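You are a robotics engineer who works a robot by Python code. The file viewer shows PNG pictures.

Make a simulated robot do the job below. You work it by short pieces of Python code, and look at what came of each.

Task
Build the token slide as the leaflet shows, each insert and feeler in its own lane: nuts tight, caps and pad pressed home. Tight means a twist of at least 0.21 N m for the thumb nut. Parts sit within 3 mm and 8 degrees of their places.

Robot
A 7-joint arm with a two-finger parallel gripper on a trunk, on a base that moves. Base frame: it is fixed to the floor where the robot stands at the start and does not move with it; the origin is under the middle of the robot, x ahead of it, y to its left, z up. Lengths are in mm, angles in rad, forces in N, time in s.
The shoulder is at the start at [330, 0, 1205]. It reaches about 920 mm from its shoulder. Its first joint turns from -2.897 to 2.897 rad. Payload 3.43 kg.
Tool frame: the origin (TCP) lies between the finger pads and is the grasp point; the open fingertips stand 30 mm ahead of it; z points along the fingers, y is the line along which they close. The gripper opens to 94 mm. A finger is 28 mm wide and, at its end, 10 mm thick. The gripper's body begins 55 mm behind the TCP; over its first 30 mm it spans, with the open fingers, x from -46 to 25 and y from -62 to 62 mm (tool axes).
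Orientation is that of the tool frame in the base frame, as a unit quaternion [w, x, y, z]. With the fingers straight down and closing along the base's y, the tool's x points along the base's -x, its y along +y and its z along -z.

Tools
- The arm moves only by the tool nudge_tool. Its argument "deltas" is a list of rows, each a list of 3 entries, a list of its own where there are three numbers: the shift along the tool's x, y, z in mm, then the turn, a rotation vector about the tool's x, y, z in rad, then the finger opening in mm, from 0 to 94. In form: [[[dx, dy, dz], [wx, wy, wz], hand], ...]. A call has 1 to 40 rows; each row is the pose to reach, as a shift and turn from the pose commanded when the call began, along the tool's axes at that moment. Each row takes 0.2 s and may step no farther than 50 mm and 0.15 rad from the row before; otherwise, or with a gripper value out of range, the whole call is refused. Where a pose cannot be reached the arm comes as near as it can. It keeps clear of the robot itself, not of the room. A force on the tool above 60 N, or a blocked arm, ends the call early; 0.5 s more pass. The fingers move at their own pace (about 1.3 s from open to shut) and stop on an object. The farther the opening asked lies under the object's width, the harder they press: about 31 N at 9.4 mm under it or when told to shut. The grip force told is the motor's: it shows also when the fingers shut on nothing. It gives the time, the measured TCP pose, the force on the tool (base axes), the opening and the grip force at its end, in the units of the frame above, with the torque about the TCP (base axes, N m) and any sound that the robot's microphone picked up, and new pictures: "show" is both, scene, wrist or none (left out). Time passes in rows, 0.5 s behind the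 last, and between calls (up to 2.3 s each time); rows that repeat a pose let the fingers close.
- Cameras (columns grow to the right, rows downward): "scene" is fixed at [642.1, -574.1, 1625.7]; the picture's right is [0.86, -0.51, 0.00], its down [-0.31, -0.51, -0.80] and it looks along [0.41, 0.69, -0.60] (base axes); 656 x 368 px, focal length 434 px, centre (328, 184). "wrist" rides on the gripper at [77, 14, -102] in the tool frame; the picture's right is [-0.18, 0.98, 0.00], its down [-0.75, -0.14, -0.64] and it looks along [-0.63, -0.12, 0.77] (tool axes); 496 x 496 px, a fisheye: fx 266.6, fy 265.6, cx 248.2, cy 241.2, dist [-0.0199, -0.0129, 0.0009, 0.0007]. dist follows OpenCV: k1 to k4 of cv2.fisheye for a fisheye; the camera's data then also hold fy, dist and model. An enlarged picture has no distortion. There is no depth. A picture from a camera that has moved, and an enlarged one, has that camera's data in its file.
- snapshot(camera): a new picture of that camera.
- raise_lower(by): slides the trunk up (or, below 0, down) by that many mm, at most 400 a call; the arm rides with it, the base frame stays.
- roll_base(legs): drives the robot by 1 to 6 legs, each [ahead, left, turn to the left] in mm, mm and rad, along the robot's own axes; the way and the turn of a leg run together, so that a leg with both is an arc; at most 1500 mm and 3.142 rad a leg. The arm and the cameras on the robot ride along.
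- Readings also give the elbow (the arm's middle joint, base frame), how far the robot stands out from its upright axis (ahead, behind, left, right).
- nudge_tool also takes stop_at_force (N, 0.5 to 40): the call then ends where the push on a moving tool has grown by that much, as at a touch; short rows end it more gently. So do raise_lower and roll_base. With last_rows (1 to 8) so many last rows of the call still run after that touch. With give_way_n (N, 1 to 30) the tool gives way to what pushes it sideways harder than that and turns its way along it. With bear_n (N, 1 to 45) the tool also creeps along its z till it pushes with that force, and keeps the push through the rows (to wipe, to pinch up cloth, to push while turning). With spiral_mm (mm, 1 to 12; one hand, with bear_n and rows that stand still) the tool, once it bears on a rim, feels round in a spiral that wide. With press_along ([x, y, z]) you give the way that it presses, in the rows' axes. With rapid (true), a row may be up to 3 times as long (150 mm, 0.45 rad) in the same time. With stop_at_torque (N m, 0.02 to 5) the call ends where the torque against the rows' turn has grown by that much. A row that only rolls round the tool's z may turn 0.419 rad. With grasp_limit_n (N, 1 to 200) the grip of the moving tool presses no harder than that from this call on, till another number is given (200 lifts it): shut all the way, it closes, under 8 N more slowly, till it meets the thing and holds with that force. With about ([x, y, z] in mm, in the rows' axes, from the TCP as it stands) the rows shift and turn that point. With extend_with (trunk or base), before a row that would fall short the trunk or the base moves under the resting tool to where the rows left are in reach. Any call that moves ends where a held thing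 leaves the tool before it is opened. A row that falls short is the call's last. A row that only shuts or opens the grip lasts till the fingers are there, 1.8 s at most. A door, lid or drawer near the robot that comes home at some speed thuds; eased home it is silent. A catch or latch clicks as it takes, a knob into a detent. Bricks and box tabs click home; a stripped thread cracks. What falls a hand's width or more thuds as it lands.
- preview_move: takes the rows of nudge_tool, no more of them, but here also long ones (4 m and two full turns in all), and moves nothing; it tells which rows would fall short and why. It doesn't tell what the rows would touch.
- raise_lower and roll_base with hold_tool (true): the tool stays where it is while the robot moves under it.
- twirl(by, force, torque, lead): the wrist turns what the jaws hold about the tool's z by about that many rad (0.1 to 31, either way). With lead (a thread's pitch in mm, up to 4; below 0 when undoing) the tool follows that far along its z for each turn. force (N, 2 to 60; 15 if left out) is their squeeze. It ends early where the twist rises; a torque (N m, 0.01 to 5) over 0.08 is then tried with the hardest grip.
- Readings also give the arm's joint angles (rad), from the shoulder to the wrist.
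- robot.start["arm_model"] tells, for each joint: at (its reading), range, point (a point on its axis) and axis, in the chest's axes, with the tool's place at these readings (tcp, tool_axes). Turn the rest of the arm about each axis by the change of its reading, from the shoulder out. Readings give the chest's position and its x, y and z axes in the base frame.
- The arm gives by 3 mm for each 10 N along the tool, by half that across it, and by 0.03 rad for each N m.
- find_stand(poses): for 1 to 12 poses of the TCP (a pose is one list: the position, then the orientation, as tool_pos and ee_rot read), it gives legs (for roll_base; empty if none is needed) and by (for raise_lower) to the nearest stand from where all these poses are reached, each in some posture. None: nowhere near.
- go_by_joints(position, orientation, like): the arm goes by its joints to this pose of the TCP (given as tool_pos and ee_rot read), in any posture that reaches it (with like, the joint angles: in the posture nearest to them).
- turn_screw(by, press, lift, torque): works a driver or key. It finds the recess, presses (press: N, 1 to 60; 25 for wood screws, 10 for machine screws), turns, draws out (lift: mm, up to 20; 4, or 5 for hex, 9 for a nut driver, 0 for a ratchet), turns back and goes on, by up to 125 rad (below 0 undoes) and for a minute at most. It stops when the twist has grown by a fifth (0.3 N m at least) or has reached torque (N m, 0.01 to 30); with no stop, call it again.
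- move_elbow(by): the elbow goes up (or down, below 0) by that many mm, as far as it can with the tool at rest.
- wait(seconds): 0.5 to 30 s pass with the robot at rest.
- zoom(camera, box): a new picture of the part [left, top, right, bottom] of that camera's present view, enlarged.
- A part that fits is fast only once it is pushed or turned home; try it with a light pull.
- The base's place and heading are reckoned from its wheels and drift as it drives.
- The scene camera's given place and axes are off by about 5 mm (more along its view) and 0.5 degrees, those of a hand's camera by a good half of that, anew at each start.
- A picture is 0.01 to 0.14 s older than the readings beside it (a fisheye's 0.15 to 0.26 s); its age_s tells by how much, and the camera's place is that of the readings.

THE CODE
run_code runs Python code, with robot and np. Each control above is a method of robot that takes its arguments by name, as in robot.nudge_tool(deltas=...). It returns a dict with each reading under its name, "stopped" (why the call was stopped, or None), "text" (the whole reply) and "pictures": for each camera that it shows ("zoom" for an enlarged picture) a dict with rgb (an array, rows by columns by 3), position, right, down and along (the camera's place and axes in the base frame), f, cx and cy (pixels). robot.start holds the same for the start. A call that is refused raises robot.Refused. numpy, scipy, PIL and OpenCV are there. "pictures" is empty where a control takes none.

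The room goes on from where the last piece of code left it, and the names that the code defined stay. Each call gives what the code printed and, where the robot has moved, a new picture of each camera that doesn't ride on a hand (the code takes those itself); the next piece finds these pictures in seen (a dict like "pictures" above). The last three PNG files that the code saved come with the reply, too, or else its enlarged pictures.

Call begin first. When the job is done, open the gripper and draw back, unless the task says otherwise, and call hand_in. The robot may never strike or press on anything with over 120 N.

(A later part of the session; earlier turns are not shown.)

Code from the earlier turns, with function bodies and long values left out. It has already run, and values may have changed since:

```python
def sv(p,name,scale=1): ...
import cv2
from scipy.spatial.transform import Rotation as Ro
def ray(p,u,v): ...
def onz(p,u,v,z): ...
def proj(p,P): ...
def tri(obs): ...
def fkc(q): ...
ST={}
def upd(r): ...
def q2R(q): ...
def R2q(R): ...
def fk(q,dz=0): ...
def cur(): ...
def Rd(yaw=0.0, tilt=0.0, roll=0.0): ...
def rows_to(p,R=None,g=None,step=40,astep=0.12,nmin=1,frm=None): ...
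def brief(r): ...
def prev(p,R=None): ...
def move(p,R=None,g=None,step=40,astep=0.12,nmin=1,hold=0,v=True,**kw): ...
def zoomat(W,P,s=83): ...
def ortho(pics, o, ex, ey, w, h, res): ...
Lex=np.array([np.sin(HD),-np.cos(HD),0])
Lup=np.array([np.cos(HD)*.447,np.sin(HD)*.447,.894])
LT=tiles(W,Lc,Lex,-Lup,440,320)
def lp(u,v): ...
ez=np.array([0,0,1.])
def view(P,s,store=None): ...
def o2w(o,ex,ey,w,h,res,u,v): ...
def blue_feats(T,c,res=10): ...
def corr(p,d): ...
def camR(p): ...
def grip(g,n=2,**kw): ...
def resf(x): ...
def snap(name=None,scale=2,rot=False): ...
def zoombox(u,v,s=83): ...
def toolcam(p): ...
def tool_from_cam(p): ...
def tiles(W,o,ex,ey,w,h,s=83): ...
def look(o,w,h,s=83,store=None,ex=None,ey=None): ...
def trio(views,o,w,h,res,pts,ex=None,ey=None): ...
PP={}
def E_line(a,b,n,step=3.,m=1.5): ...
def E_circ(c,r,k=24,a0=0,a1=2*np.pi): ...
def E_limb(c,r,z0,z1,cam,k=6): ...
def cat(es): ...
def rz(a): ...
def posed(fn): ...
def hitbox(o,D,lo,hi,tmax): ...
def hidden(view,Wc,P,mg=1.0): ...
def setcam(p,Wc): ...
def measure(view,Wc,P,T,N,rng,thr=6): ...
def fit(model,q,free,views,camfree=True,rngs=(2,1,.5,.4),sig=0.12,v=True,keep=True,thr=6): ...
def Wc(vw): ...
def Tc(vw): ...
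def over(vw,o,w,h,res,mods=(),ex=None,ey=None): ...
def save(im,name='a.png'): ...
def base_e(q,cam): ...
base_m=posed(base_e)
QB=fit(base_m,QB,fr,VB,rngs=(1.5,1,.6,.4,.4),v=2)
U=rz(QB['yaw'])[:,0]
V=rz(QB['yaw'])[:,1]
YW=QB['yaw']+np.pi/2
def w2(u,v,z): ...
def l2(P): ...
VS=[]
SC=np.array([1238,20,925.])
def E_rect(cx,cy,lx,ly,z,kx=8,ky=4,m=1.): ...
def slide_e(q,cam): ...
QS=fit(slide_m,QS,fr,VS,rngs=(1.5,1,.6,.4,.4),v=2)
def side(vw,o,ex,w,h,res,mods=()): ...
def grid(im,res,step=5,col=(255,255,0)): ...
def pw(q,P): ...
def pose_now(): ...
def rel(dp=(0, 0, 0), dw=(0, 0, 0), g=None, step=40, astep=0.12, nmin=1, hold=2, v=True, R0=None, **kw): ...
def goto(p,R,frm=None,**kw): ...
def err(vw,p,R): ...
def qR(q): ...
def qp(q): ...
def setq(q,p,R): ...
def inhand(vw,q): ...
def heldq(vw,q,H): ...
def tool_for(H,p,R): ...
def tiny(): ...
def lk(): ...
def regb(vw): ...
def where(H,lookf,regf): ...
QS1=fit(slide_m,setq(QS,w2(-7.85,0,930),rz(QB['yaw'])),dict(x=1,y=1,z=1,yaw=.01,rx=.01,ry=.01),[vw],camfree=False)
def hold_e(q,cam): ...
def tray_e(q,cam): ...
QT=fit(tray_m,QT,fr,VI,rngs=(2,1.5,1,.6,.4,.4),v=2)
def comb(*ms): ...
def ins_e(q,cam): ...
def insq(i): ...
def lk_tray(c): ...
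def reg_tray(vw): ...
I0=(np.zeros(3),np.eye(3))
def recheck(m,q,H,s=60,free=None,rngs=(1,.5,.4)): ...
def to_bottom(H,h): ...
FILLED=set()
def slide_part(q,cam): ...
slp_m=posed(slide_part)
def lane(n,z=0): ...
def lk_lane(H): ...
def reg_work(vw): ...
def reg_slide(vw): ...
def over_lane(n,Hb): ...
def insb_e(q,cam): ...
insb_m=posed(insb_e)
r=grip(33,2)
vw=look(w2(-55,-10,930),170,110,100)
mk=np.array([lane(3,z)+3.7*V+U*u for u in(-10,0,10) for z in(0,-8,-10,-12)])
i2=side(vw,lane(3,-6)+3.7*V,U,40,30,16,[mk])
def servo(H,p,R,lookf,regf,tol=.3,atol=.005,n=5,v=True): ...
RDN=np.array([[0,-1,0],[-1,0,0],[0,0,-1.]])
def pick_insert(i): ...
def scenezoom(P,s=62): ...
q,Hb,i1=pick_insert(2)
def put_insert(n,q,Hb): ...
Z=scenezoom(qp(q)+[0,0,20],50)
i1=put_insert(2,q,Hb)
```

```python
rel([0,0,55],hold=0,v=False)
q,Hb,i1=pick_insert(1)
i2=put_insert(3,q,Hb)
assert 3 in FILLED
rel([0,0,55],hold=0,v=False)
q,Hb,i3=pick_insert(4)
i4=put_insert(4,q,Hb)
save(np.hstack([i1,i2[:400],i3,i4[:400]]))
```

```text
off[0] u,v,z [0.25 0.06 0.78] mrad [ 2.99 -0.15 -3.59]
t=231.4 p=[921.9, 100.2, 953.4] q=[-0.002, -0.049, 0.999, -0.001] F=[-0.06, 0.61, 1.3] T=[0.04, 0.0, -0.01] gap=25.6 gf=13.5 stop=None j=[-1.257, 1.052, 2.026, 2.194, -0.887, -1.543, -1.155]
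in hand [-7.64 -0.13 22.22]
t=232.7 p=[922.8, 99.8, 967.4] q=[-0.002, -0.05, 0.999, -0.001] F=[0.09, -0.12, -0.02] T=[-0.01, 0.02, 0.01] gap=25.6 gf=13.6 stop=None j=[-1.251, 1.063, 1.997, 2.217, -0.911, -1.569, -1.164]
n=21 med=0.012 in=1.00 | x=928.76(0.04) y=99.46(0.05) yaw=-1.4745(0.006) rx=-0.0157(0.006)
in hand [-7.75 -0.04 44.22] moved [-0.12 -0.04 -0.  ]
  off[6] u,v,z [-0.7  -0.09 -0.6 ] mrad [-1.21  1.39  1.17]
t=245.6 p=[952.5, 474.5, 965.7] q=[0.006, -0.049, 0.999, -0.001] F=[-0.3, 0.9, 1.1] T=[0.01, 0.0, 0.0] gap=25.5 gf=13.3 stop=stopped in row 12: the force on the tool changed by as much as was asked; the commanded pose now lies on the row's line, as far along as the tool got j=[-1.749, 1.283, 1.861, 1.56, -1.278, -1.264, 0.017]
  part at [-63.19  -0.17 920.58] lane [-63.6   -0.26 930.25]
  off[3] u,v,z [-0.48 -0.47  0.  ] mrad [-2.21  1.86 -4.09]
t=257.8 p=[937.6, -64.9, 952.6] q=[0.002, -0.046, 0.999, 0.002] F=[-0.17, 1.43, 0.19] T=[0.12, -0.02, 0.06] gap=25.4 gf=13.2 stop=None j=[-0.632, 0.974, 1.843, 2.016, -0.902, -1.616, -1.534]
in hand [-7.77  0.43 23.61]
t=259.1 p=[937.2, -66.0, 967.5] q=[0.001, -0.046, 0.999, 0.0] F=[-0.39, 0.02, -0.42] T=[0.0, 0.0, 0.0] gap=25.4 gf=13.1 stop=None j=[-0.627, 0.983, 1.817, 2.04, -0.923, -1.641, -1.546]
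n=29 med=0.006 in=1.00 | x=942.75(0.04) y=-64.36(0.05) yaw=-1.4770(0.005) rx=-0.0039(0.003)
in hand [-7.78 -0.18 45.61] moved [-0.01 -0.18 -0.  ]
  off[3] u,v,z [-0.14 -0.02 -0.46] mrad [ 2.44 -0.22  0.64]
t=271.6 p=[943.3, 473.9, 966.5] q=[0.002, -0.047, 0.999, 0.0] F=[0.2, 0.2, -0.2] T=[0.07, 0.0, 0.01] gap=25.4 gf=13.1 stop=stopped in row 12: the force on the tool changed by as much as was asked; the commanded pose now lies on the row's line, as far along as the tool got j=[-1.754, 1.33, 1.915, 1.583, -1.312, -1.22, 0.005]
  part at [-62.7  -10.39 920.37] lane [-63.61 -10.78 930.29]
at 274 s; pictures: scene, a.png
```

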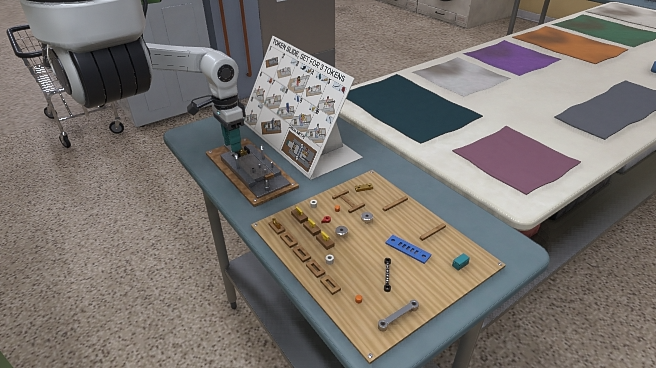

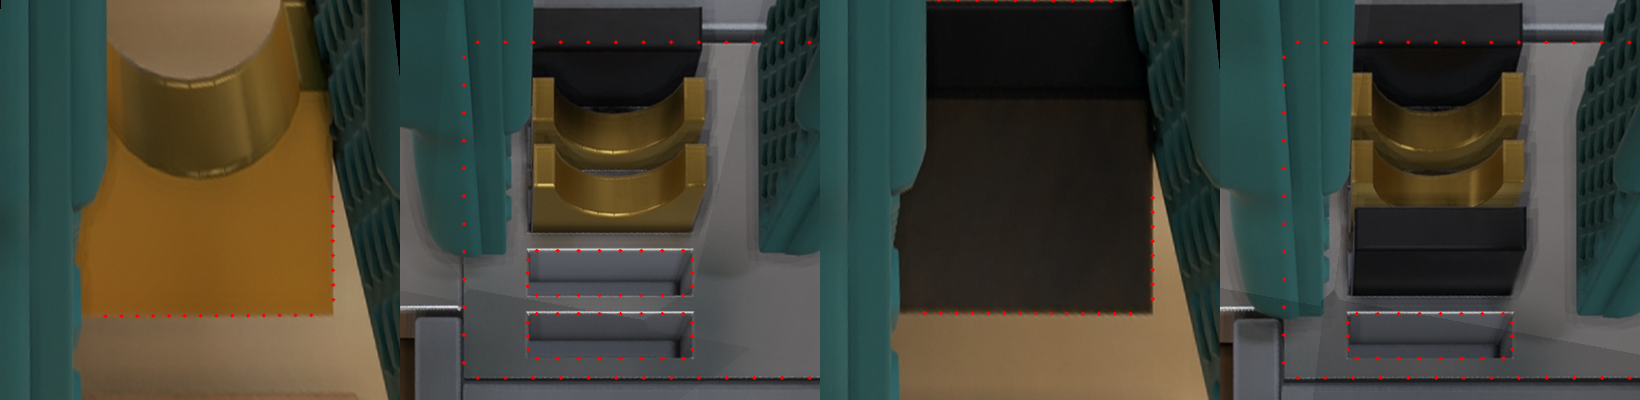

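```python
rel([0,0,55],hold=0,v=False)
q,Hb,i1=pick_insert(0)
i2=put_insert(5,q,Hb)
assert 5 in FILLED
rel([0,0,50],hold=0,v=False)
def survey_work(p=None,yaw=0,g=90):
    goto(w2(-20,30,1040) if p is None else p,Rd(YW+yaw),g=g,hold=3,v=False)
    vw=look(w2(-5,0,935),290,130,90);fit(base_m,QB,{},[vw],v=1);return vw
def slide_vis(q,cam):
    e=[E_line([-35,s*q['Wd']/2,0],[79,s*q['Wd']/2,0],[0,s,0],24) for s in(-1,1)]+[E_line([s*q['L']/2,-27,0],[s*q['L']/2,27,0],[s,0,0],14) for s in(-1,1)]
    for s in(-1,1): e.append(E_line([-120,s*q['tw']/2,0],[-90,s*q['tw']/2,0],[0,s,0],10))
    for n in q.get('pins','123'):
        e+=E_limb([q['u'+n],q['v'+n]],3,1,q['z'+n]-2,cam,5);e.append(E_circ([q['u'+n],q['v'+n],q['z'+n]],q['rt'],12))
    if q.get('lug',1): e+=E_rect(q['lu'],0,q['ll'],q['lw'],q['lz'],3,8)
    return e
slv_m=posed(slide_vis)
def refit_slide(vw):
    global QS1
    QS1=fit(slv_m,QS1,dict(x=.7,y=.7,yaw=.008),[vw],camfree=False,rngs=(1,.6,.4));print('slide',l2(qp(QS1)),round(QS1['yaw']-QB['yaw'],4))
vw=survey_work();refit_slide(vw)
save(over(vw,w2(-5,0,935),300,130,5,[(slv_m,QS1)]))
```

```text
off[2] u,v,z [0.26 0.4  0.04] mrad [1.42 0.61 2.96]
t=281.9 p=[917.8, 155.9, 955.7] q=[-0.001, -0.047, 0.999, 0.001] F=[-0.05, 0.32, 0.27] T=[0.02, -0.02, -0.02] gap=25.6 gf=13.3 stop=None j=[-1.391, 1.152, 2.073, 2.192, -0.925, -1.443, -1.035]
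in hand [-7.58  0.17 23.56]
t=283.5 p=[917.0, 155.5, 967.9] q=[-0.001, -0.047, 0.999, 0.001] F=[-0.2, -0.16, -0.52] T=[-0.01, -0.02, -0.02] gap=25.6 gf=13.6 stop=None j=[-1.393, 1.166, 2.049, 2.22, -0.948, -1.464, -1.044]
n=21 med=0.009 in=1.00 | x=924.27(0.04) y=154.27(0.05) yaw=-1.4717(0.006) rx=-0.0201(0.007)
in hand [-7.8  -0.3  45.56] moved [-0.22 -0.3  -0.  ]
  off[3] u,v,z [-0.27  0.04  0.25] mrad [ 2.42 -2.36  3.77]
t=294.5 p=[933.4, 473.7, 966.0] q=[0.011, -0.042, 0.999, -0.001] F=[0.3, 1.2, -0.3] T=[0.02, 0.0, 0.05] gap=25.6 gf=12.8 stop=stopped in row 12: the force on the tool changed by as much as was asked; the commanded pose now lies on the row's line, as far along as the tool got j=[-1.796, 1.323, 1.918, 1.611, -1.299, -1.208, 0.024]
  part at [-63.73 -20.6  919.61] lane [-63.63 -21.31 930.33]
n=326 med=0.054 in=0.88 | 
n=183 med=0.049 in=0.79 | x=964.80(0.02) y=420.73(0.02) yaw=-1.4821(0.0003)
slide [ -8.15  -0.14 930.2 ] -0.0067
at 299 s; pictures: scene, a.png
```

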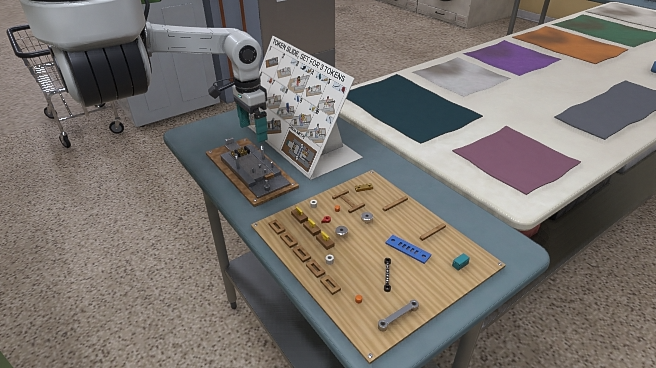

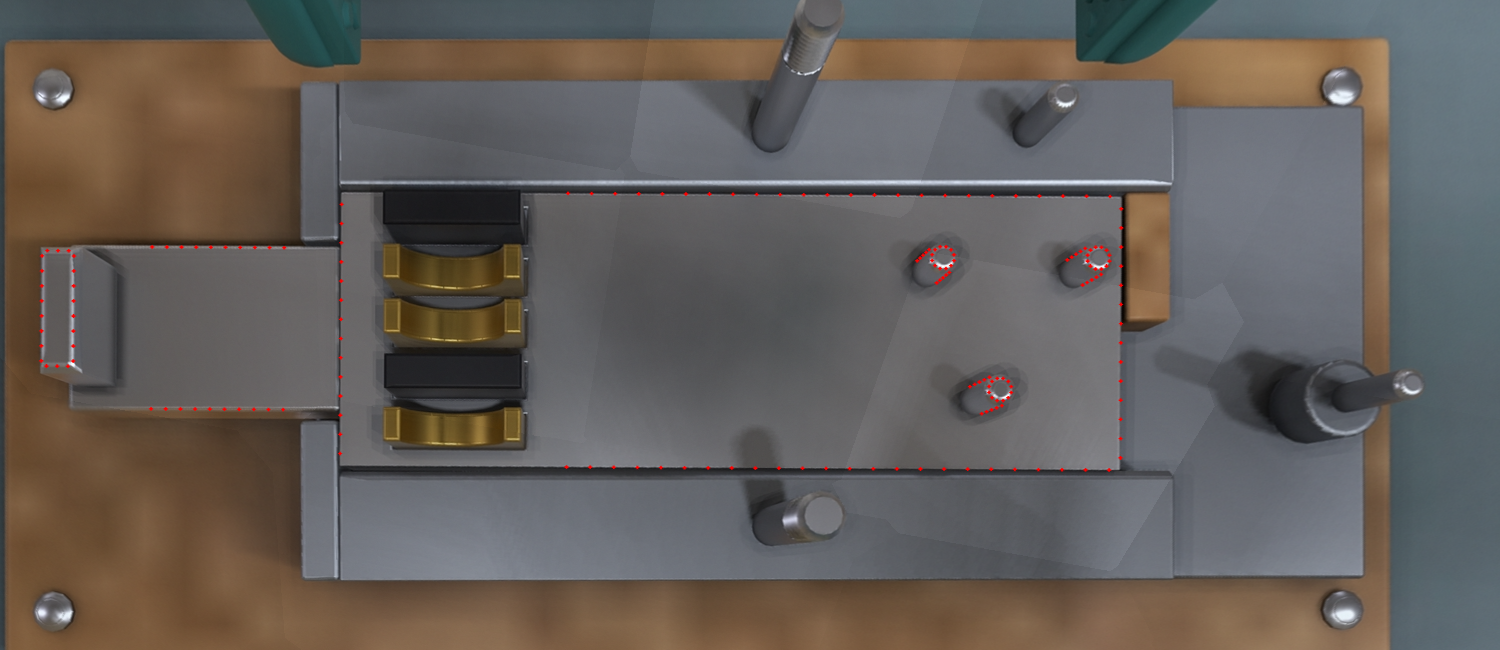

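```python
Z=scenezoom(w2(-110,0,930),45);save(Z['rgb'],'b.png')
prev(w2(-130,-25,1000),Rd(YW,0.6))
goto(w2(-125,-20,1010),Rd(YW,0.6),hold=3)
print(ST['elbow'])
vw=look(w2(-115,-16.5,925),90,50,70,ex=U,ey=-ez)
save(grid(side(vw,w2(-115,-16.5,925),U,100,60,10),10))
```

```text
every row is in reach
t=301.2 p=[933.5, 534.9, 1007.2] q=[0.298, -0.047, 0.953, 0.014] F=[0.43, 0.28, -0.24] T=[0.03, 0.04, -0.02] gap=89.7 gf=0.0 stop=None j=[-2.142, 1.164, 1.805, 1.641, -1.4, -0.806, 0.447]
[495.4, 412.9, 1240.6]
at 301 s; pictures: scene, b.png, a.png
```

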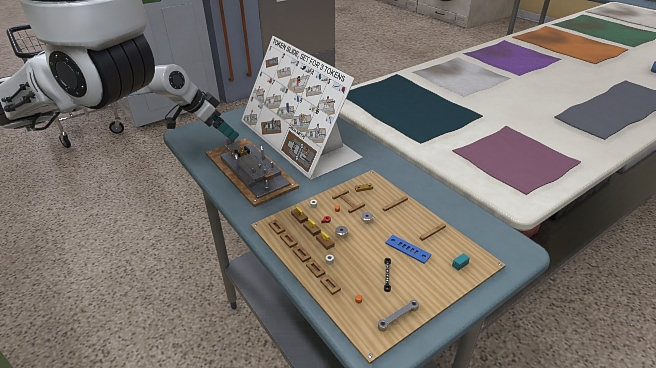

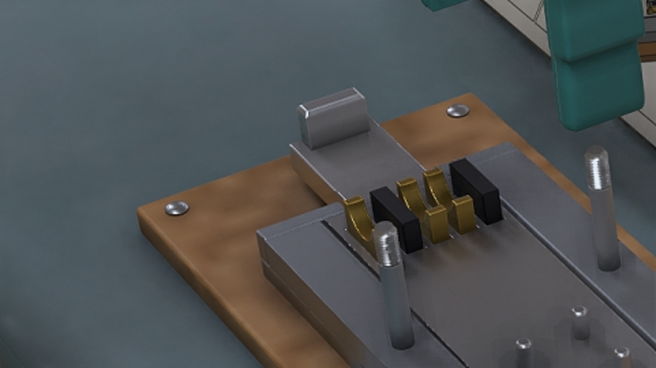

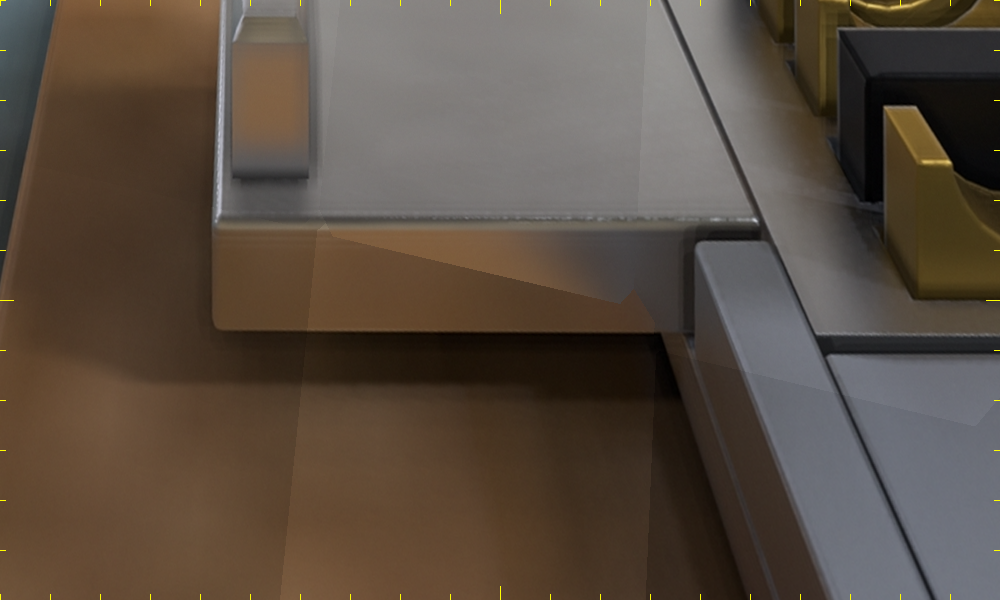

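```python
goto(w2(-60,0,1060),Rd(YW),hold=0,v=False)
for vw in VS: vw['W0']=vw['W']
pp=dict(padTL={0:(1366,268),1:(1367,664-396),2:(1380,1059-792),3:(1364,271),5:(1362,1062-792)},padTR={0:(1434,268),1:(1434,664-396),2:(1451,1059-792),3:(1430,271),5:(1426,1062-792)},padBR={0:(1435,389),3:(1431,392),5:(1428,1183-792)},
h1={0:(222,274),1:(239,678-396),2:(216,1070-792),4:(212,666-396),5:(226,1053-792)},h2={0:(185,371),1:(201,775-396),2:(178,1167-792),4:(175,763-396),5:(188,1150-792)})
for k,v in pp.items():
    PP[k],e=trio([dict(W=Wc(x)) for x in VS],SC,420,110,3.6,v);print(k,PP[k],e)
pc=(PP['padTL']+PP['padBR'])/2
i1=grid(side(VS[2],pc-9*U-10*ez,-V,50,36,10),10,2)
i2=grid(side(VS[0],pc-9*U-10*ez,-V,50,36,10),10,2)
rc=(PP['h1']+PP['h2'])/2
i3=over(VS[5],rc,50,60,10);i4=over(VS[5],pc,50,60,10)
save(np.vstack([np.hstack([i1,i2]),np.hstack([i3,i4])]))
```

```text
padTL [1233.61 -149.6   927.02] [0.49, 0.39, 1.22, 0.48, 1.3]
padTR [1235.15 -167.55  927.56] [0.34, 0.51, 1.57, 0.42, 1.92]
padBR [1202.14 -171.53  925.6 ] [0.75, 0.37, 0.78]
h1 [1204.23  169.09  917.23] [0.54, 0.6, 0.91, 0.49, 0.24]
h2 [1175.43  177.25  917.2 ] [0.46, 0.63, 0.77, 0.35, 0.35]
at 303 s; pictures: scene, a.png
```

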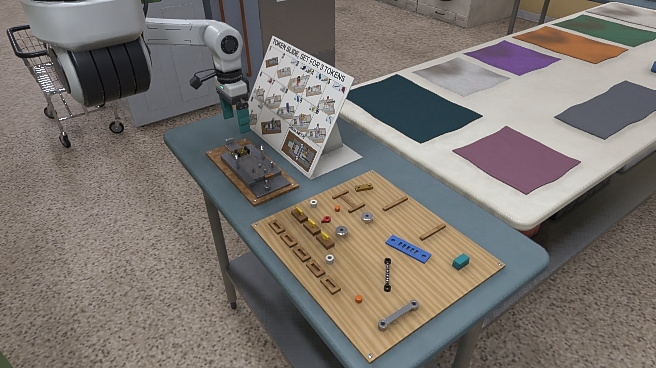

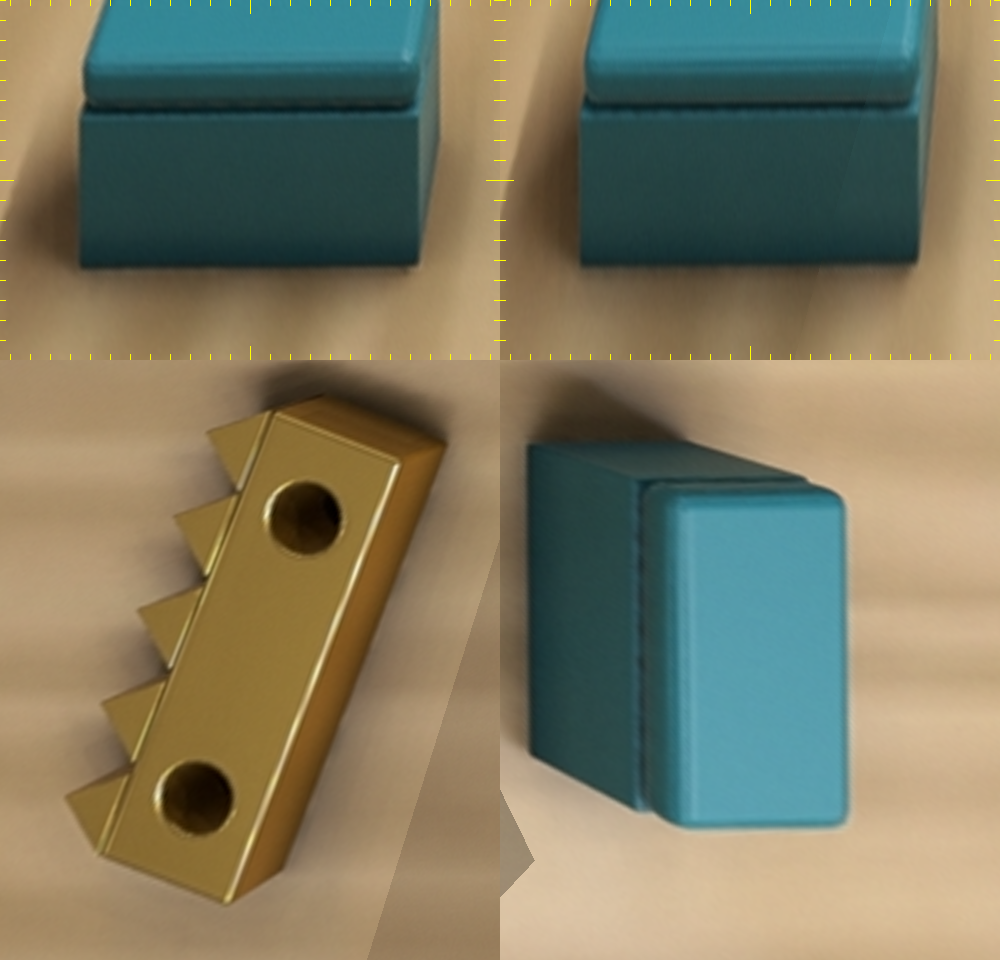

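```python
def rack_e(q,cam):
    L,b=q['L']/2,q['b'];e=[E_line([-L,-b,0],[L,-b,0],[0,-1,0],14)]
    for s in(-1,1):
        e.append(E_line([s*L,-b,0],[s*L,b,0],[s,0,0],5));e.append(E_circ([s*q['hs'],0,0],q['hr'],20))
    for i in range(5):
        c=(i-2)*q['tp']
        for s in(-1,1):
            a=np.array([c,q['tt'],0]);bb=np.array([c+s*q['tp']/2,q['tb'],0]);t=(bb-a)/np.linalg.norm(bb-a)
            e.append(E_line(a,bb,[-t[1]*s,t[0]*s,0],3,1.5))
    return e
rack_m=posed(rack_e)
d=PP['h1']-PP['h2'];QR_=dict(x=rc[0],y=rc[1],z=917.2,yaw=np.arctan2(d[1],d[0]),rx=0,ry=0,L=47.5,b=7,hs=15,hr=3.7,tp=9.5,tt=12.2,tb=7.2)
QR_=fit(rack_m,QR_,{k:(.03 if k=='yaw' else .7) for k in QR_ if k not in('rx','ry')},[VS[i] for i in(0,1,2,4,5)],camfree=False,rngs=(1.5,1,.6,.4))
def box_sil(q,cam,a,b,h,top=True,r=0):
    e=[]
    for s in(-1,1):
        near=s*cam[1]>b
        e.append(E_line([-a,s*b,-h if near else 0],[a,s*b,-h if near else 0],[0,s,0],max(4,int(a/1.5)),2.))
        near=s*cam[0]>a
        e.append(E_line([s*a,-b,-h if near else 0],[s*a,b,-h if near else 0],[s,0,0],max(4,int(b/1.5)),2.))
    return e
def pad_e(q,cam):
    # frame at top centre; long axis y; silhouette only
    a,b,h=q['a'],q['b'],q['h'];e=[]
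    for s in(-1,1):
        for ax in(0,1):
            half=(a,b)[ax];oth=(b,a)[ax];off=s*cam[ax]-half
            n=np.zeros(3);n[ax]=s;t=np.zeros(3);t[1-ax]=1
            if off>0: c=n*half+[0,0,-h]
            else:
                th=np.arctan2(-off,cam[2]);r=q['r'];c=n*(half-r+r*np.cos(th))+[0,0,-r+r*np.sin(th)]
            e.append(E_line(c-t*oth,c+t*oth,n,int(oth/1.2),2.5))
    return e
pad_m=posed(pad_e)
QP=dict(x=pc[0],y=pc[1],z=928,yaw=QB['yaw'],rx=0,ry=0,a=9,b=17,h=21,r=1.5)
QP=fit(pad_m,QP,dict(x=1,y=1,z=1,yaw=.02,a=.5,b=.5,h=1),[VS[i] for i in(0,1,2,3,5)],camfree=False,rngs=(1.5,1,.6,.4))
save(np.hstack([over(VS[2],rc,50,60,8,[(rack_m,QR_)]),over(VS[5],pc,50,60,8,[(pad_m,QP)]),over(VS[1],pc,50,60,8,[(pad_m,QP)])]))
```

```text
n=446 med=0.114 in=0.59 | x=1189.76(0.01) y=173.45(0.02) z=916.29(0.03) yaw=-0.2776(0.0008) L=47.77(0.05) b=6.65(0.03) hs=15.03(0.02) hr=3.62(0.01) tp=9.80(0.02) tt=12.43(0.07) tb=6.55(0.07)
n=210 med=0.036 in=0.99 | x=1218.13(0.02) y=-160.70(0.02) z=927.90(0.05) yaw=-1.4687(0.001) a=8.95(0.03) b=16.99(0.02) h=20.53(0.07)
at 303 s; pictures: a.png
```

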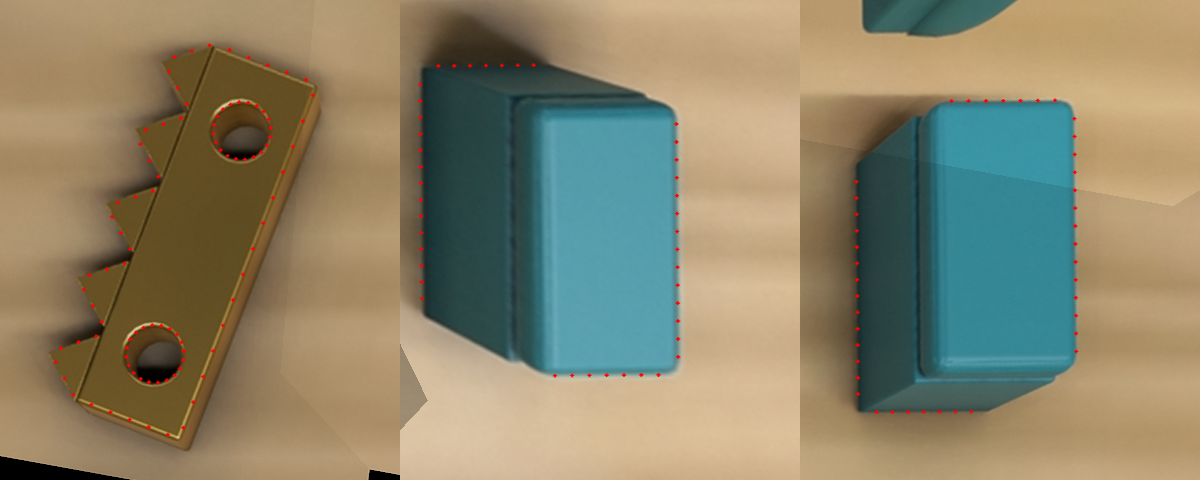

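```python
VR=[];ry=QR_['yaw']+np.pi/2
goto([1120,200,1060],Rd(0.3),g=56,hold=0,v=False)
for yaw,z in [(ry-1.6,1000),(ry-.8,1000),(ry,1000),(ry,965)]:
    goto([rc[0],rc[1],z],Rd(yaw),hold=3,v=False);look(qp(QR_),60,60,75,VR)
print(ST['joint angles'],ST['elbow'])
def rack_e(q,cam):
    L,b,h=q['L']/2,q['b'],q['h'];e=[]
    e.append(E_line([-L,-b,-h*(cam[1]<-b)],[L,-b,-h*(cam[1]<-b)],[0,-1,0],14))
    for s in(-1,1):
        z=-h*(s*cam[0]>L)
        e.append(E_line([s*L,-b,z],[s*L,b,z],[s,0,0],5))
        ph=np.arctan2(cam[1],cam[0]-s*q['hs'])
        e.append(E_circ([s*q['hs'],0,-.3],q['hr'],10,ph-1.4,ph+1.4))
    for i in range(5):
        c=(i-2)*q['tp']
        for s in(-1,1):
            a=np.array([c,q['tt'],0]);bb=np.array([c+s*q['tp']/2,q['tb'],0]);t=(bb-a)/np.linalg.norm(bb-a)
            e.append(E_line(a,bb,[-t[1]*s,t[0]*s,0],3,1.5))
    return e
rack_m=posed(rack_e);QR_.update(h=9,b=7,L=48,hr=3.5,z=916.8)
QR_=fit(rack_m,QR_,{k:(.03 if k=='yaw' else .7) for k in QR_ if k not in('rx','ry')},VR,rngs=(1.5,1,.6,.4),v=2)
save(np.hstack([over(v_,qp(QR_),64,64,6,[(rack_m,QR_)]) for v_ in VR]))
```

```text
[-0.841, 1.211, 1.684, 1.299, -1.236, -1.36, -1.792] [904.6, 351.4, 1259.0]
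n=282 med=0.083 in=0.74 | x=1190.89(0.3) y=173.05(0.3) z=916.88(0.5) yaw=-0.2767(0.001) L=47.30(0.2) b=6.86(0.05) hs=15.03(0.05) hr=3.61(0.03) tp=9.78(0.04) tt=12.40(0.09) tb=6.76(0.08) h=9.58(0.1)
  cam [ 0.1  -0.2  -0.34 -0.12 -0.22  0.82]
  cam [-0.43 -0.01  0.03 -0.3  -0.07 -1.08]
  cam [ 0.64  0.14  1.03 -0.09  0.57 -0.79]
  cam [-0.09 -0.04 -0.83  0.14 -0.2   1.04]
at 313 s; pictures: scene, a.png
```

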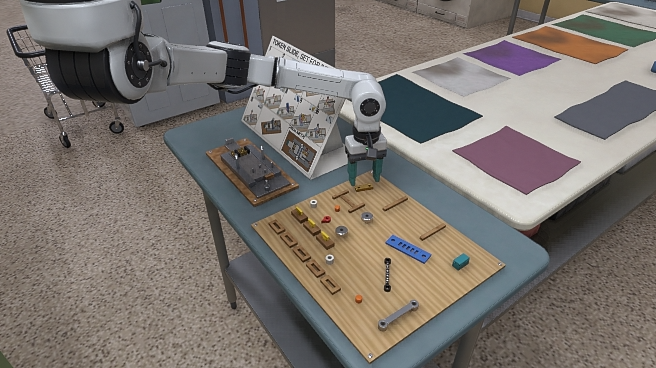

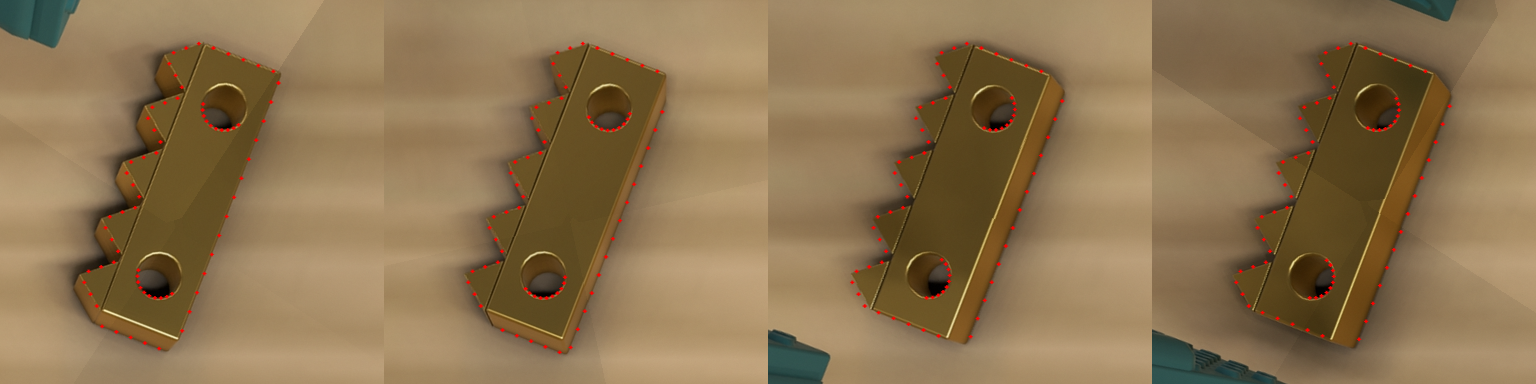

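```python
def pick(m,q,pg,Rg,g,size,force=15,s=75,lift=40,free=None,tol=.5):
    lookf=lambda: look(qp(q)-[0,0,3],size,size,s)
    regf=lambda vw: fit(m,q,{},[vw],v=0,rngs=(2,1,.5))
    goto(pg+[0,0,14],Rg,g=g,step=25,v=False)
    vw=lookf();regf(vw);f=err(vw,pg,Rg)
    r=goto(pg,Rg,frm=f,step=2.5,v=False,stop_at_force=8)
    assert not r['stopped']
    vw,_,_=servo(I0,pg,Rg,lookf,regf,tol=tol,atol=.008,n=3);H0=inhand(vw,q)
    r=grip(0,3,grasp_limit_n=force);print(brief(r))
    r=rel([0,0,10],step=3.5,hold=2)
    rel([0,0,lift-10],hold=2,v=False)
    H=(np.array([H0[0][0],H0[0][1],H0[0][2]]),H0[1])
    return recheck(m,q,H,s,dict(x=.7,y=.7,z=.3,yaw=.02,rx=.005,ry=.005) if free is None else free,rngs=(1.5,.8,.4))
Rg=Rd(QR_['yaw']+np.pi/2);pg=pw(QR_,[0,1,30-6.5])
q,H,vw=pick(rack_m,QR_,pg,Rg,54,60)
save(over(vw,qp(q),64,40,10,[(rack_m,q)],ex=qR(q)[:,0],ey=-qR(q)[:,1]))
```

```text
to go u,v,z [ -0.75  -0.41 -15.86] mrad [2.04 7.62 2.61]
  off[3] u,v,z [0.04 0.15 0.6 ] mrad [-1.26  0.58  2.12]
t=319.7 p=[1191.7, 174.7, 940.5] q=[0.002, -0.602, 0.798, 0.001] F=[-0.45, 0.04, 1.15] T=[-0.04, -0.02, -0.02] gap=47.4 gf=15.2 stop=None j=[-0.829, 1.168, 1.688, 1.236, -1.206, -1.325, -1.756]
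t=320.8 p=[1191.7, 175.2, 950.3] q=[0.002, -0.602, 0.798, 0.001] F=[0.24, -0.04, -0.63] T=[-0.01, 0.01, 0.0] gap=47.4 gf=15.7 stop=None j=[-0.836, 1.178, 1.679, 1.258, -1.211, -1.344, -1.766]
n=55 med=0.179 in=0.42 | x=1192.13(0.08) y=174.16(0.1) z=958.17(0.2) yaw=-0.2748(0.003) rx=0.0069(0.004) ry=-0.0016(0.005)
in hand [ 1.29 -0.11 23.13] moved [0.31 0.01 0.23]
at 322 s; pictures: scene, a.png
```

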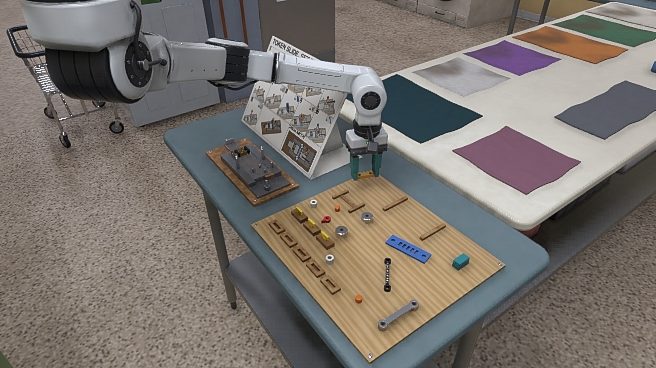

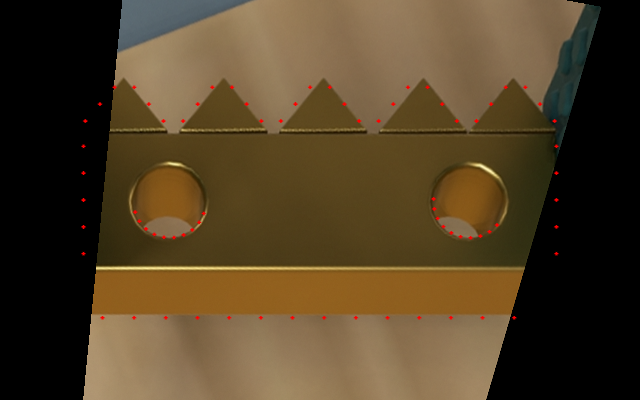

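```python
def recheck(m,q,H,s=60,free=None,rngs=(1,.5,.4),size=30):
    W=snap();vw=dict(W=W,st=dict(ST));q=heldq(vw,q,H);vw['T']=tiles(W,qp(q)-[0,0,3],qR(q)[:,0],qR(q)[:,1],*((size,size) if np.isscalar(size) else size),s)
    q=fit(m,q,dict(x=.5,y=.5,yaw=.02) if free is None else free,[vw],camfree=False,rngs=rngs);H2=inhand(vw,q);print('in hand',H2[0],'moved',H2[0]-H[0])
    return q,H2,vw
holes_m=posed(lambda q,cam:[E_circ([s*q['hs'],0,0],q['hr'],28) for s in(-1,1)])
q['hr']=3.85;H=(H[0],RDN)
q,H,vw=recheck(holes_m,q,H,55,dict(x=.5,y=.5,yaw=.02,hr=.31),rngs=(.5,.3),size=(50,25))
i1=over(vw,qp(q),56,30,12,[(holes_m,q)],ex=qR(q)[:,0],ey=-qR(q)[:,1])
def hbox(H,lo,hi):
    C=np.array([[x,y,z] for x in(lo[0],hi[0]) for y in(lo[1],hi[1]) for z in(lo[2],hi[2])])@H[1].T+H[0];return (C.min(0),C.max(0))
def lk_at(c,boxes,w=190,h=125,s=100):
    def f():
        vw=look(c,w,h,s);vw['boxes']=boxes;return vw
    return f
def reg_sv(vw):
    fit(comb((base_m,QB),(slv_m,QS1)),{},{},[vw],v=0,rngs=(2,1,.5))
tp=pw(QS1,[(QS['u1']+QS['u2'])/2,QS['v1'],0]);Rp=rz(QS1['yaw'])
pt,Rt=tool_for(H,tp+[0,0,10+10.6+3],Rp)
rel([0,0,60],hold=0,v=False)
goto([1080,260,1050],Rt,hold=0,v=False)
goto([pt[0],pt[1],1050],Rt,hold=0,v=False)
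goto(pt+[0,0,12],Rt,step=20,v=False)
lk=lk_at(w2(45,-5,930),[hbox(H,[-24,-7,-10],[24,13,0])])
vw,pp,_=servo(H,tp+[0,0,10+10.6+3],Rp,lk,reg_sv,tol=.3,atol=.008,n=6)
save(np.hstack([i1,over(vw,tp+[0,0,10],90,60,6,[(slv_m,QS1),(base_m,QB),(holes_m,heldq(vw,q,H))])]))
```

```text
n=56 med=0.036 in=0.91 | x=1192.08(0.03) y=174.12(0.03) yaw=-0.2766(0.002) hr=3.77(0.02)
in hand [ 1.34 -0.08 23.13] moved [ 0.05  0.04 -0.  ]
  off[5] u,v,z [ 0.26  0.02 -0.17] mrad [-0.7   4.26 -3.18]
at 332 s; pictures: scene, a.png
```

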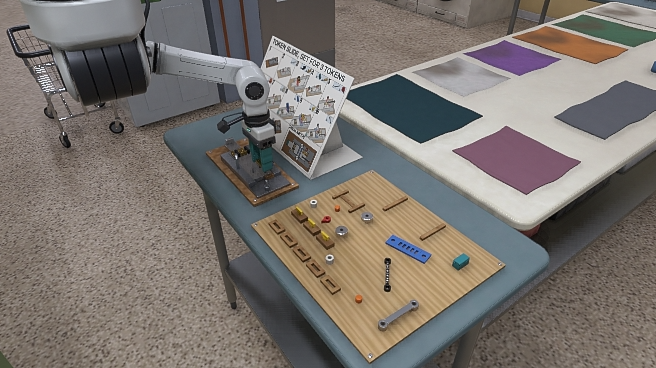

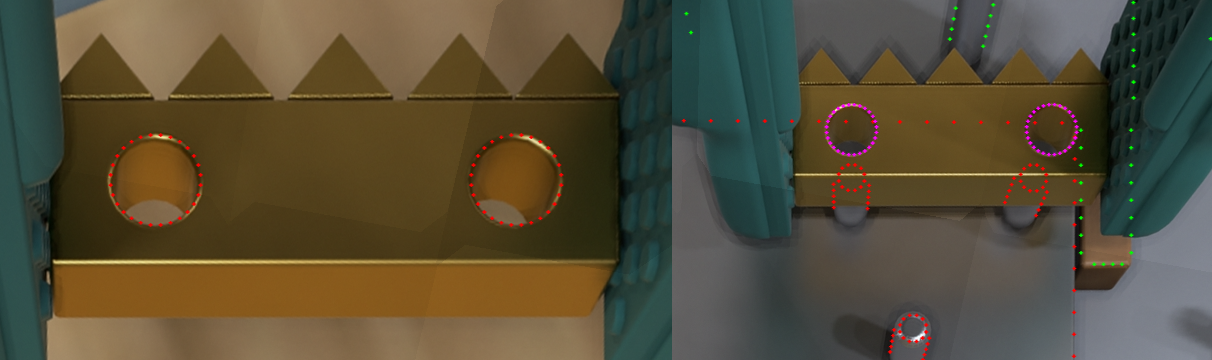

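```python
def lower(H,dz,lk,reg,zok,f=4,step=1.5):
    r=rel([0,0,-dz],step=step,hold=0,stop_at_force=f,v=False)
    vw=lk();reg(vw);p0,R0=tool_from_cam(Wc(vw));pp=p0+R0@H[0];print('  part at',l2(pp),'want z',zok);return pp[2]<zok+1.0,vw
ok,vw=lower(H,16,lk,reg_sv,940.2)
if ok:
    grip(54,2);rel([0,0,30],step=8,hold=2,v=False)
    QS1['pins']='3';vw=lk();vw['boxes']=[];fit(base_m,QB,{},[vw],v=1);refit_slide(vw)
    qq=fit(holes_m,setq(q,tp+[0,0,9.8],Rp),dict(x=.5,y=.5,z=1,yaw=.02),[vw],camfree=False);print(l2(qp(qq)))
save(over(vw,tp+[0,0,10],120,80,7))
```

```text
t=334.8 p=[983.3, 368.7, 963.6] q=[0.001, -0.045, 0.999, -0.001] F=[0.4, -0.1, 0.1] T=[0.0, -0.02, 0.02] gap=47.4 gf=14.9 stop=stopped in row 11: the force on the tool changed by as much as was asked; the commanded pose now lies on the row's line, as far along as the tool got j=[-1.59, 1.316, 1.95, 1.738, -1.241, -1.237, -0.332]
  part at [ 46.38  11.76 939.57] want z 940.2
n=238 med=0.055 in=0.88 | 
n=82 med=0.053 in=0.77 | x=964.85(0.03) y=420.81(0.03) yaw=-1.4790(0.0006)
slide [ -8.22  -0.07 930.2 ] -0.0037
n=54 med=0.072 in=0.80 | x=982.20(0.1) y=367.94(0.04) z=939.54(0.3) yaw=-1.4833(0.002)
[ 46.06  12.16 939.54]
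at 337 s; pictures: scene, a.png
```

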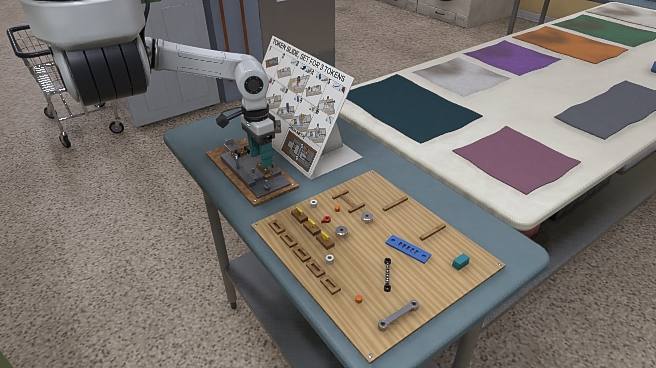

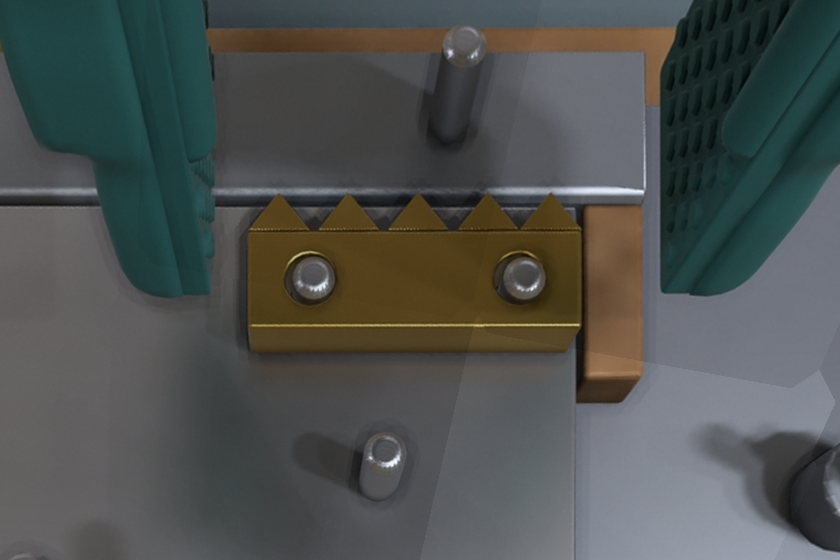

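```python
rel([0,0,60],hold=0,v=False)
Rg=Rd(QP['yaw']+np.pi/2);pg=pw(QP,[0,0,30-11])
goto([1120,50,1050],Rg,g=30,hold=0,v=False)
goto(pg+[0,0,70],Rg,hold=1)
prev(pg,Rg)
q,H,vw=pick(pad_m,QP,pg,Rg,30,50,force=25,s=60)
save(over(vw,qp(q),50,60,8,[(pad_m,q)]))
```

```text
t=342.0 p=[1217.7, -158.0, 1018.3] q=[0.001, -0.05, 0.999, 0.001] F=[-0.3, -0.1, -0.2] T=[0.04, 0.0, 0.0] gap=30.6 gf=0.1 stop=None j=[-0.063, 1.279, 1.532, 0.909, -1.302, -1.414, -0.953]
every row is in reach
to go u,v,z [ -2.34  -1.25 -14.26] mrad [ 6.6   3.58 -1.05]
  off[1] u,v,z [-0.12  0.05  0.14] mrad [-5.06  2.11  0.24]
t=347.2 p=[1219.0, -159.1, 946.5] q=[0.001, -0.051, 0.999, 0.001] F=[0.06, 0.09, -0.04] T=[0.02, 0.02, -0.01] gap=17.1 gf=25.1 stop=None j=[0.009, 1.178, 1.517, 0.735, -1.25, -1.307, -0.866]
t=348.3 p=[1219.1, -161.3, 957.6] q=[0.001, -0.052, 0.999, 0.001] F=[-0.39, 0.01, -0.1] T=[-0.03, 0.01, -0.06] gap=17.1 gf=24.7 stop=None j=[-0.005, 1.218, 1.576, 0.766, -1.311, -1.304, -0.888]
n=13 med=0.007 in=1.00 | x=1216.73(0.1) y=-160.77(0.2) z=968.58(0.2) yaw=-1.4642(0.009) rx=-0.0036(0.005) ry=0.0037(0.005)
in hand [-0.02 -0.06 18.91] moved [-0.07 -0.22  0.05]
at 349 s; pictures: scene, a.png
```

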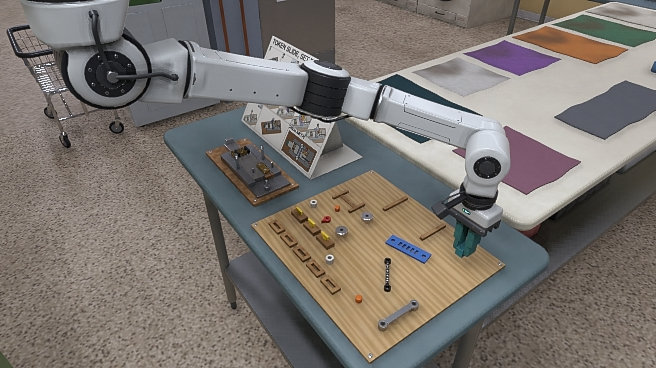

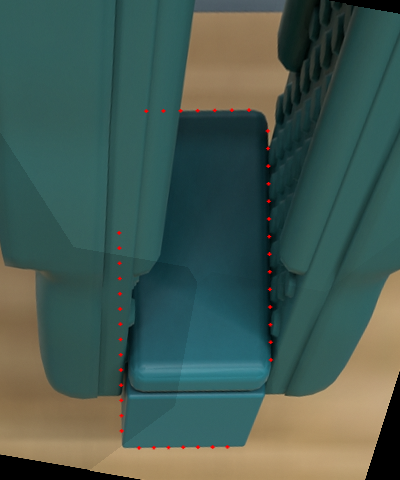

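```python
Hp=(H[0]*[1,0,1]+[0,-0.1,0],RDN.copy());qpad=q
rel([0,0,65],hold=0,v=False)
goto([1050,200,1060],Rd(YW),hold=0,v=False)
goto(w2(-130,20,1050),Rd(YW),hold=0,v=False)
goto(w2(-135,25,1010),Rd(YW),hold=3,v=False)
lk=lk_at(w2(-90,-5,930),[hbox(Hp,[-9,-17,-21],[9,17,0])],170,135,90)
vw=lk();fit(base_m,QB,{},[vw],v=2)
def tongue_e(q,cam):
    e=[E_line([-79,-q['Wd']/2,0],[0,-q['Wd']/2,0],[0,-1,0],16),E_line([-35,q['Wd']/2,0],[10,q['Wd']/2,0],[0,1,0],10),E_line([-q['L']/2,-27,0],[-q['L']/2,27,0],[-1,0,0],14)]
    for s in(-1,1): e.append(E_line([-123,s*q['tw']/2,0],[-90,s*q['tw']/2,0],[0,s,0],10))
    if q.get('lug',1): e+=E_rect(q['lu'],0,q['ll'],q['lw'],q['lz'],3,8)
    return e
tg_m=posed(tongue_e)
QS2=fit(tg_m,QS1,dict(x=.7,y=.7,yaw=.006),[vw],camfree=False,rngs=(1,.6,.4));print(l2(qp(QS2)),QS2['yaw']-QB['yaw'],l2(pw(QS2,[QS['lu'],0,QS['lz']])))
save(over(vw,w2(-115,0,940),90,70,10,[(tg_m,QS2)]))
```

```text
n=225 med=0.048 in=0.94 | 
  cam [-1.06 -1.33  0.64  0.78  0.2   1.79]
n=82 med=0.040 in=0.90 | x=964.84(0.03) y=420.95(0.02) yaw=-1.4822(0.0004)
[ -8.36  -0.08 930.2 ] -0.006884194475318406 [-138.02    0.87  946.07]
at 356 s; pictures: scene, a.png
```

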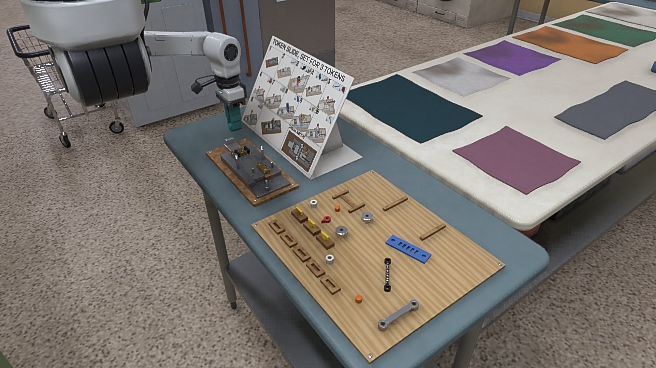

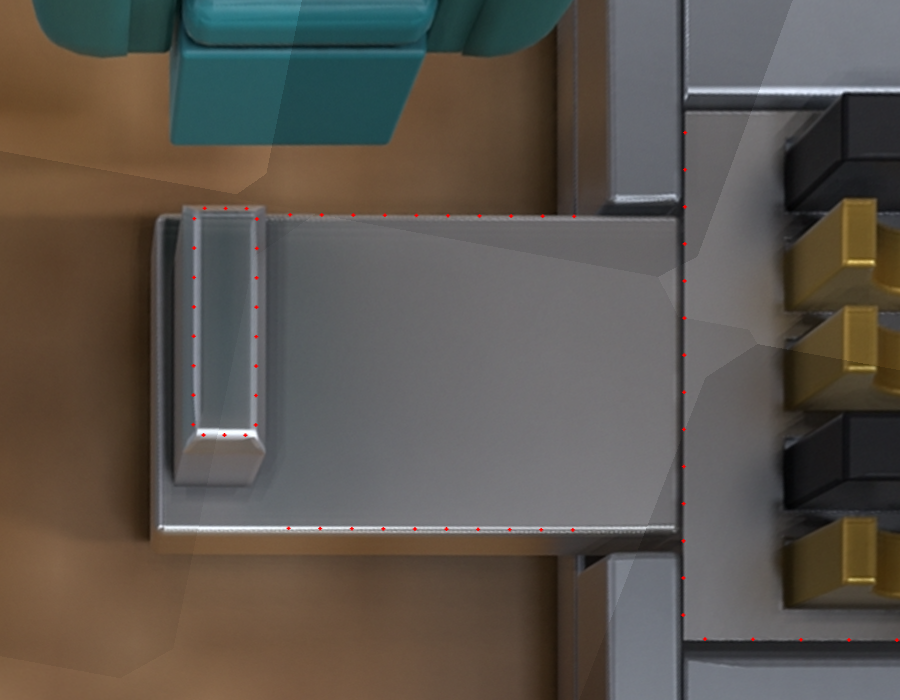

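```python
QS1=QS2;QS2=dict(QS2,lug=0)
def reg_tg(vw): fit(comb((base_m,QB),(tg_m,QS2)),{},{},[vw],v=0,rngs=(2,1,.5))
tp=pw(QS1,[QS['lu'],0,0]);Rp=rz(QS1['yaw'])
pt,Rt=tool_for(Hp,tp+[0,0,16+3+20.6],Rp)
goto(pt+[0,0,8],Rt,frm=tool_from_cam(Wc(vw)),step=15,v=False)
vw,pp,_=servo(Hp,tp+[0,0,16+3+20.6],Rp,lk,reg_tg,tol=.25,atol=.006,n=7)
ok,vw=lower(Hp,20,lk,reg_tg,950.9,f=3,step=1)
save(np.hstack([over(vw,w2(-115,0,930),90,70,6,[(tg_m,QS2)]),cv2.resize(scenezoom(w2(-120,0,935),45)['rgb'],(749,420))]))
```

```text
off[7] u,v,z [ 1.36 -0.15 -1.58] mrad [3.86 2.66 4.34]
t=366.7 p=[956.1, 550.1, 970.6] q=[-0.001, -0.041, 0.999, -0.001] F=[-1.3, -0.2, 0.6] T=[0.12, -0.05, -0.05] gap=17.1 gf=25.0 stop=stopped in row 20: the force on the tool changed by as much as was asked; the commanded pose now lies on the row's line, as far along as the tool got j=[-1.7, 1.311, 1.831, 1.306, -1.384, -1.244, 0.26]
['heard: snap']
  part at [-137.97    1.03  952.17] want z 950.9
at 367 s; pictures: scene, a.png
```

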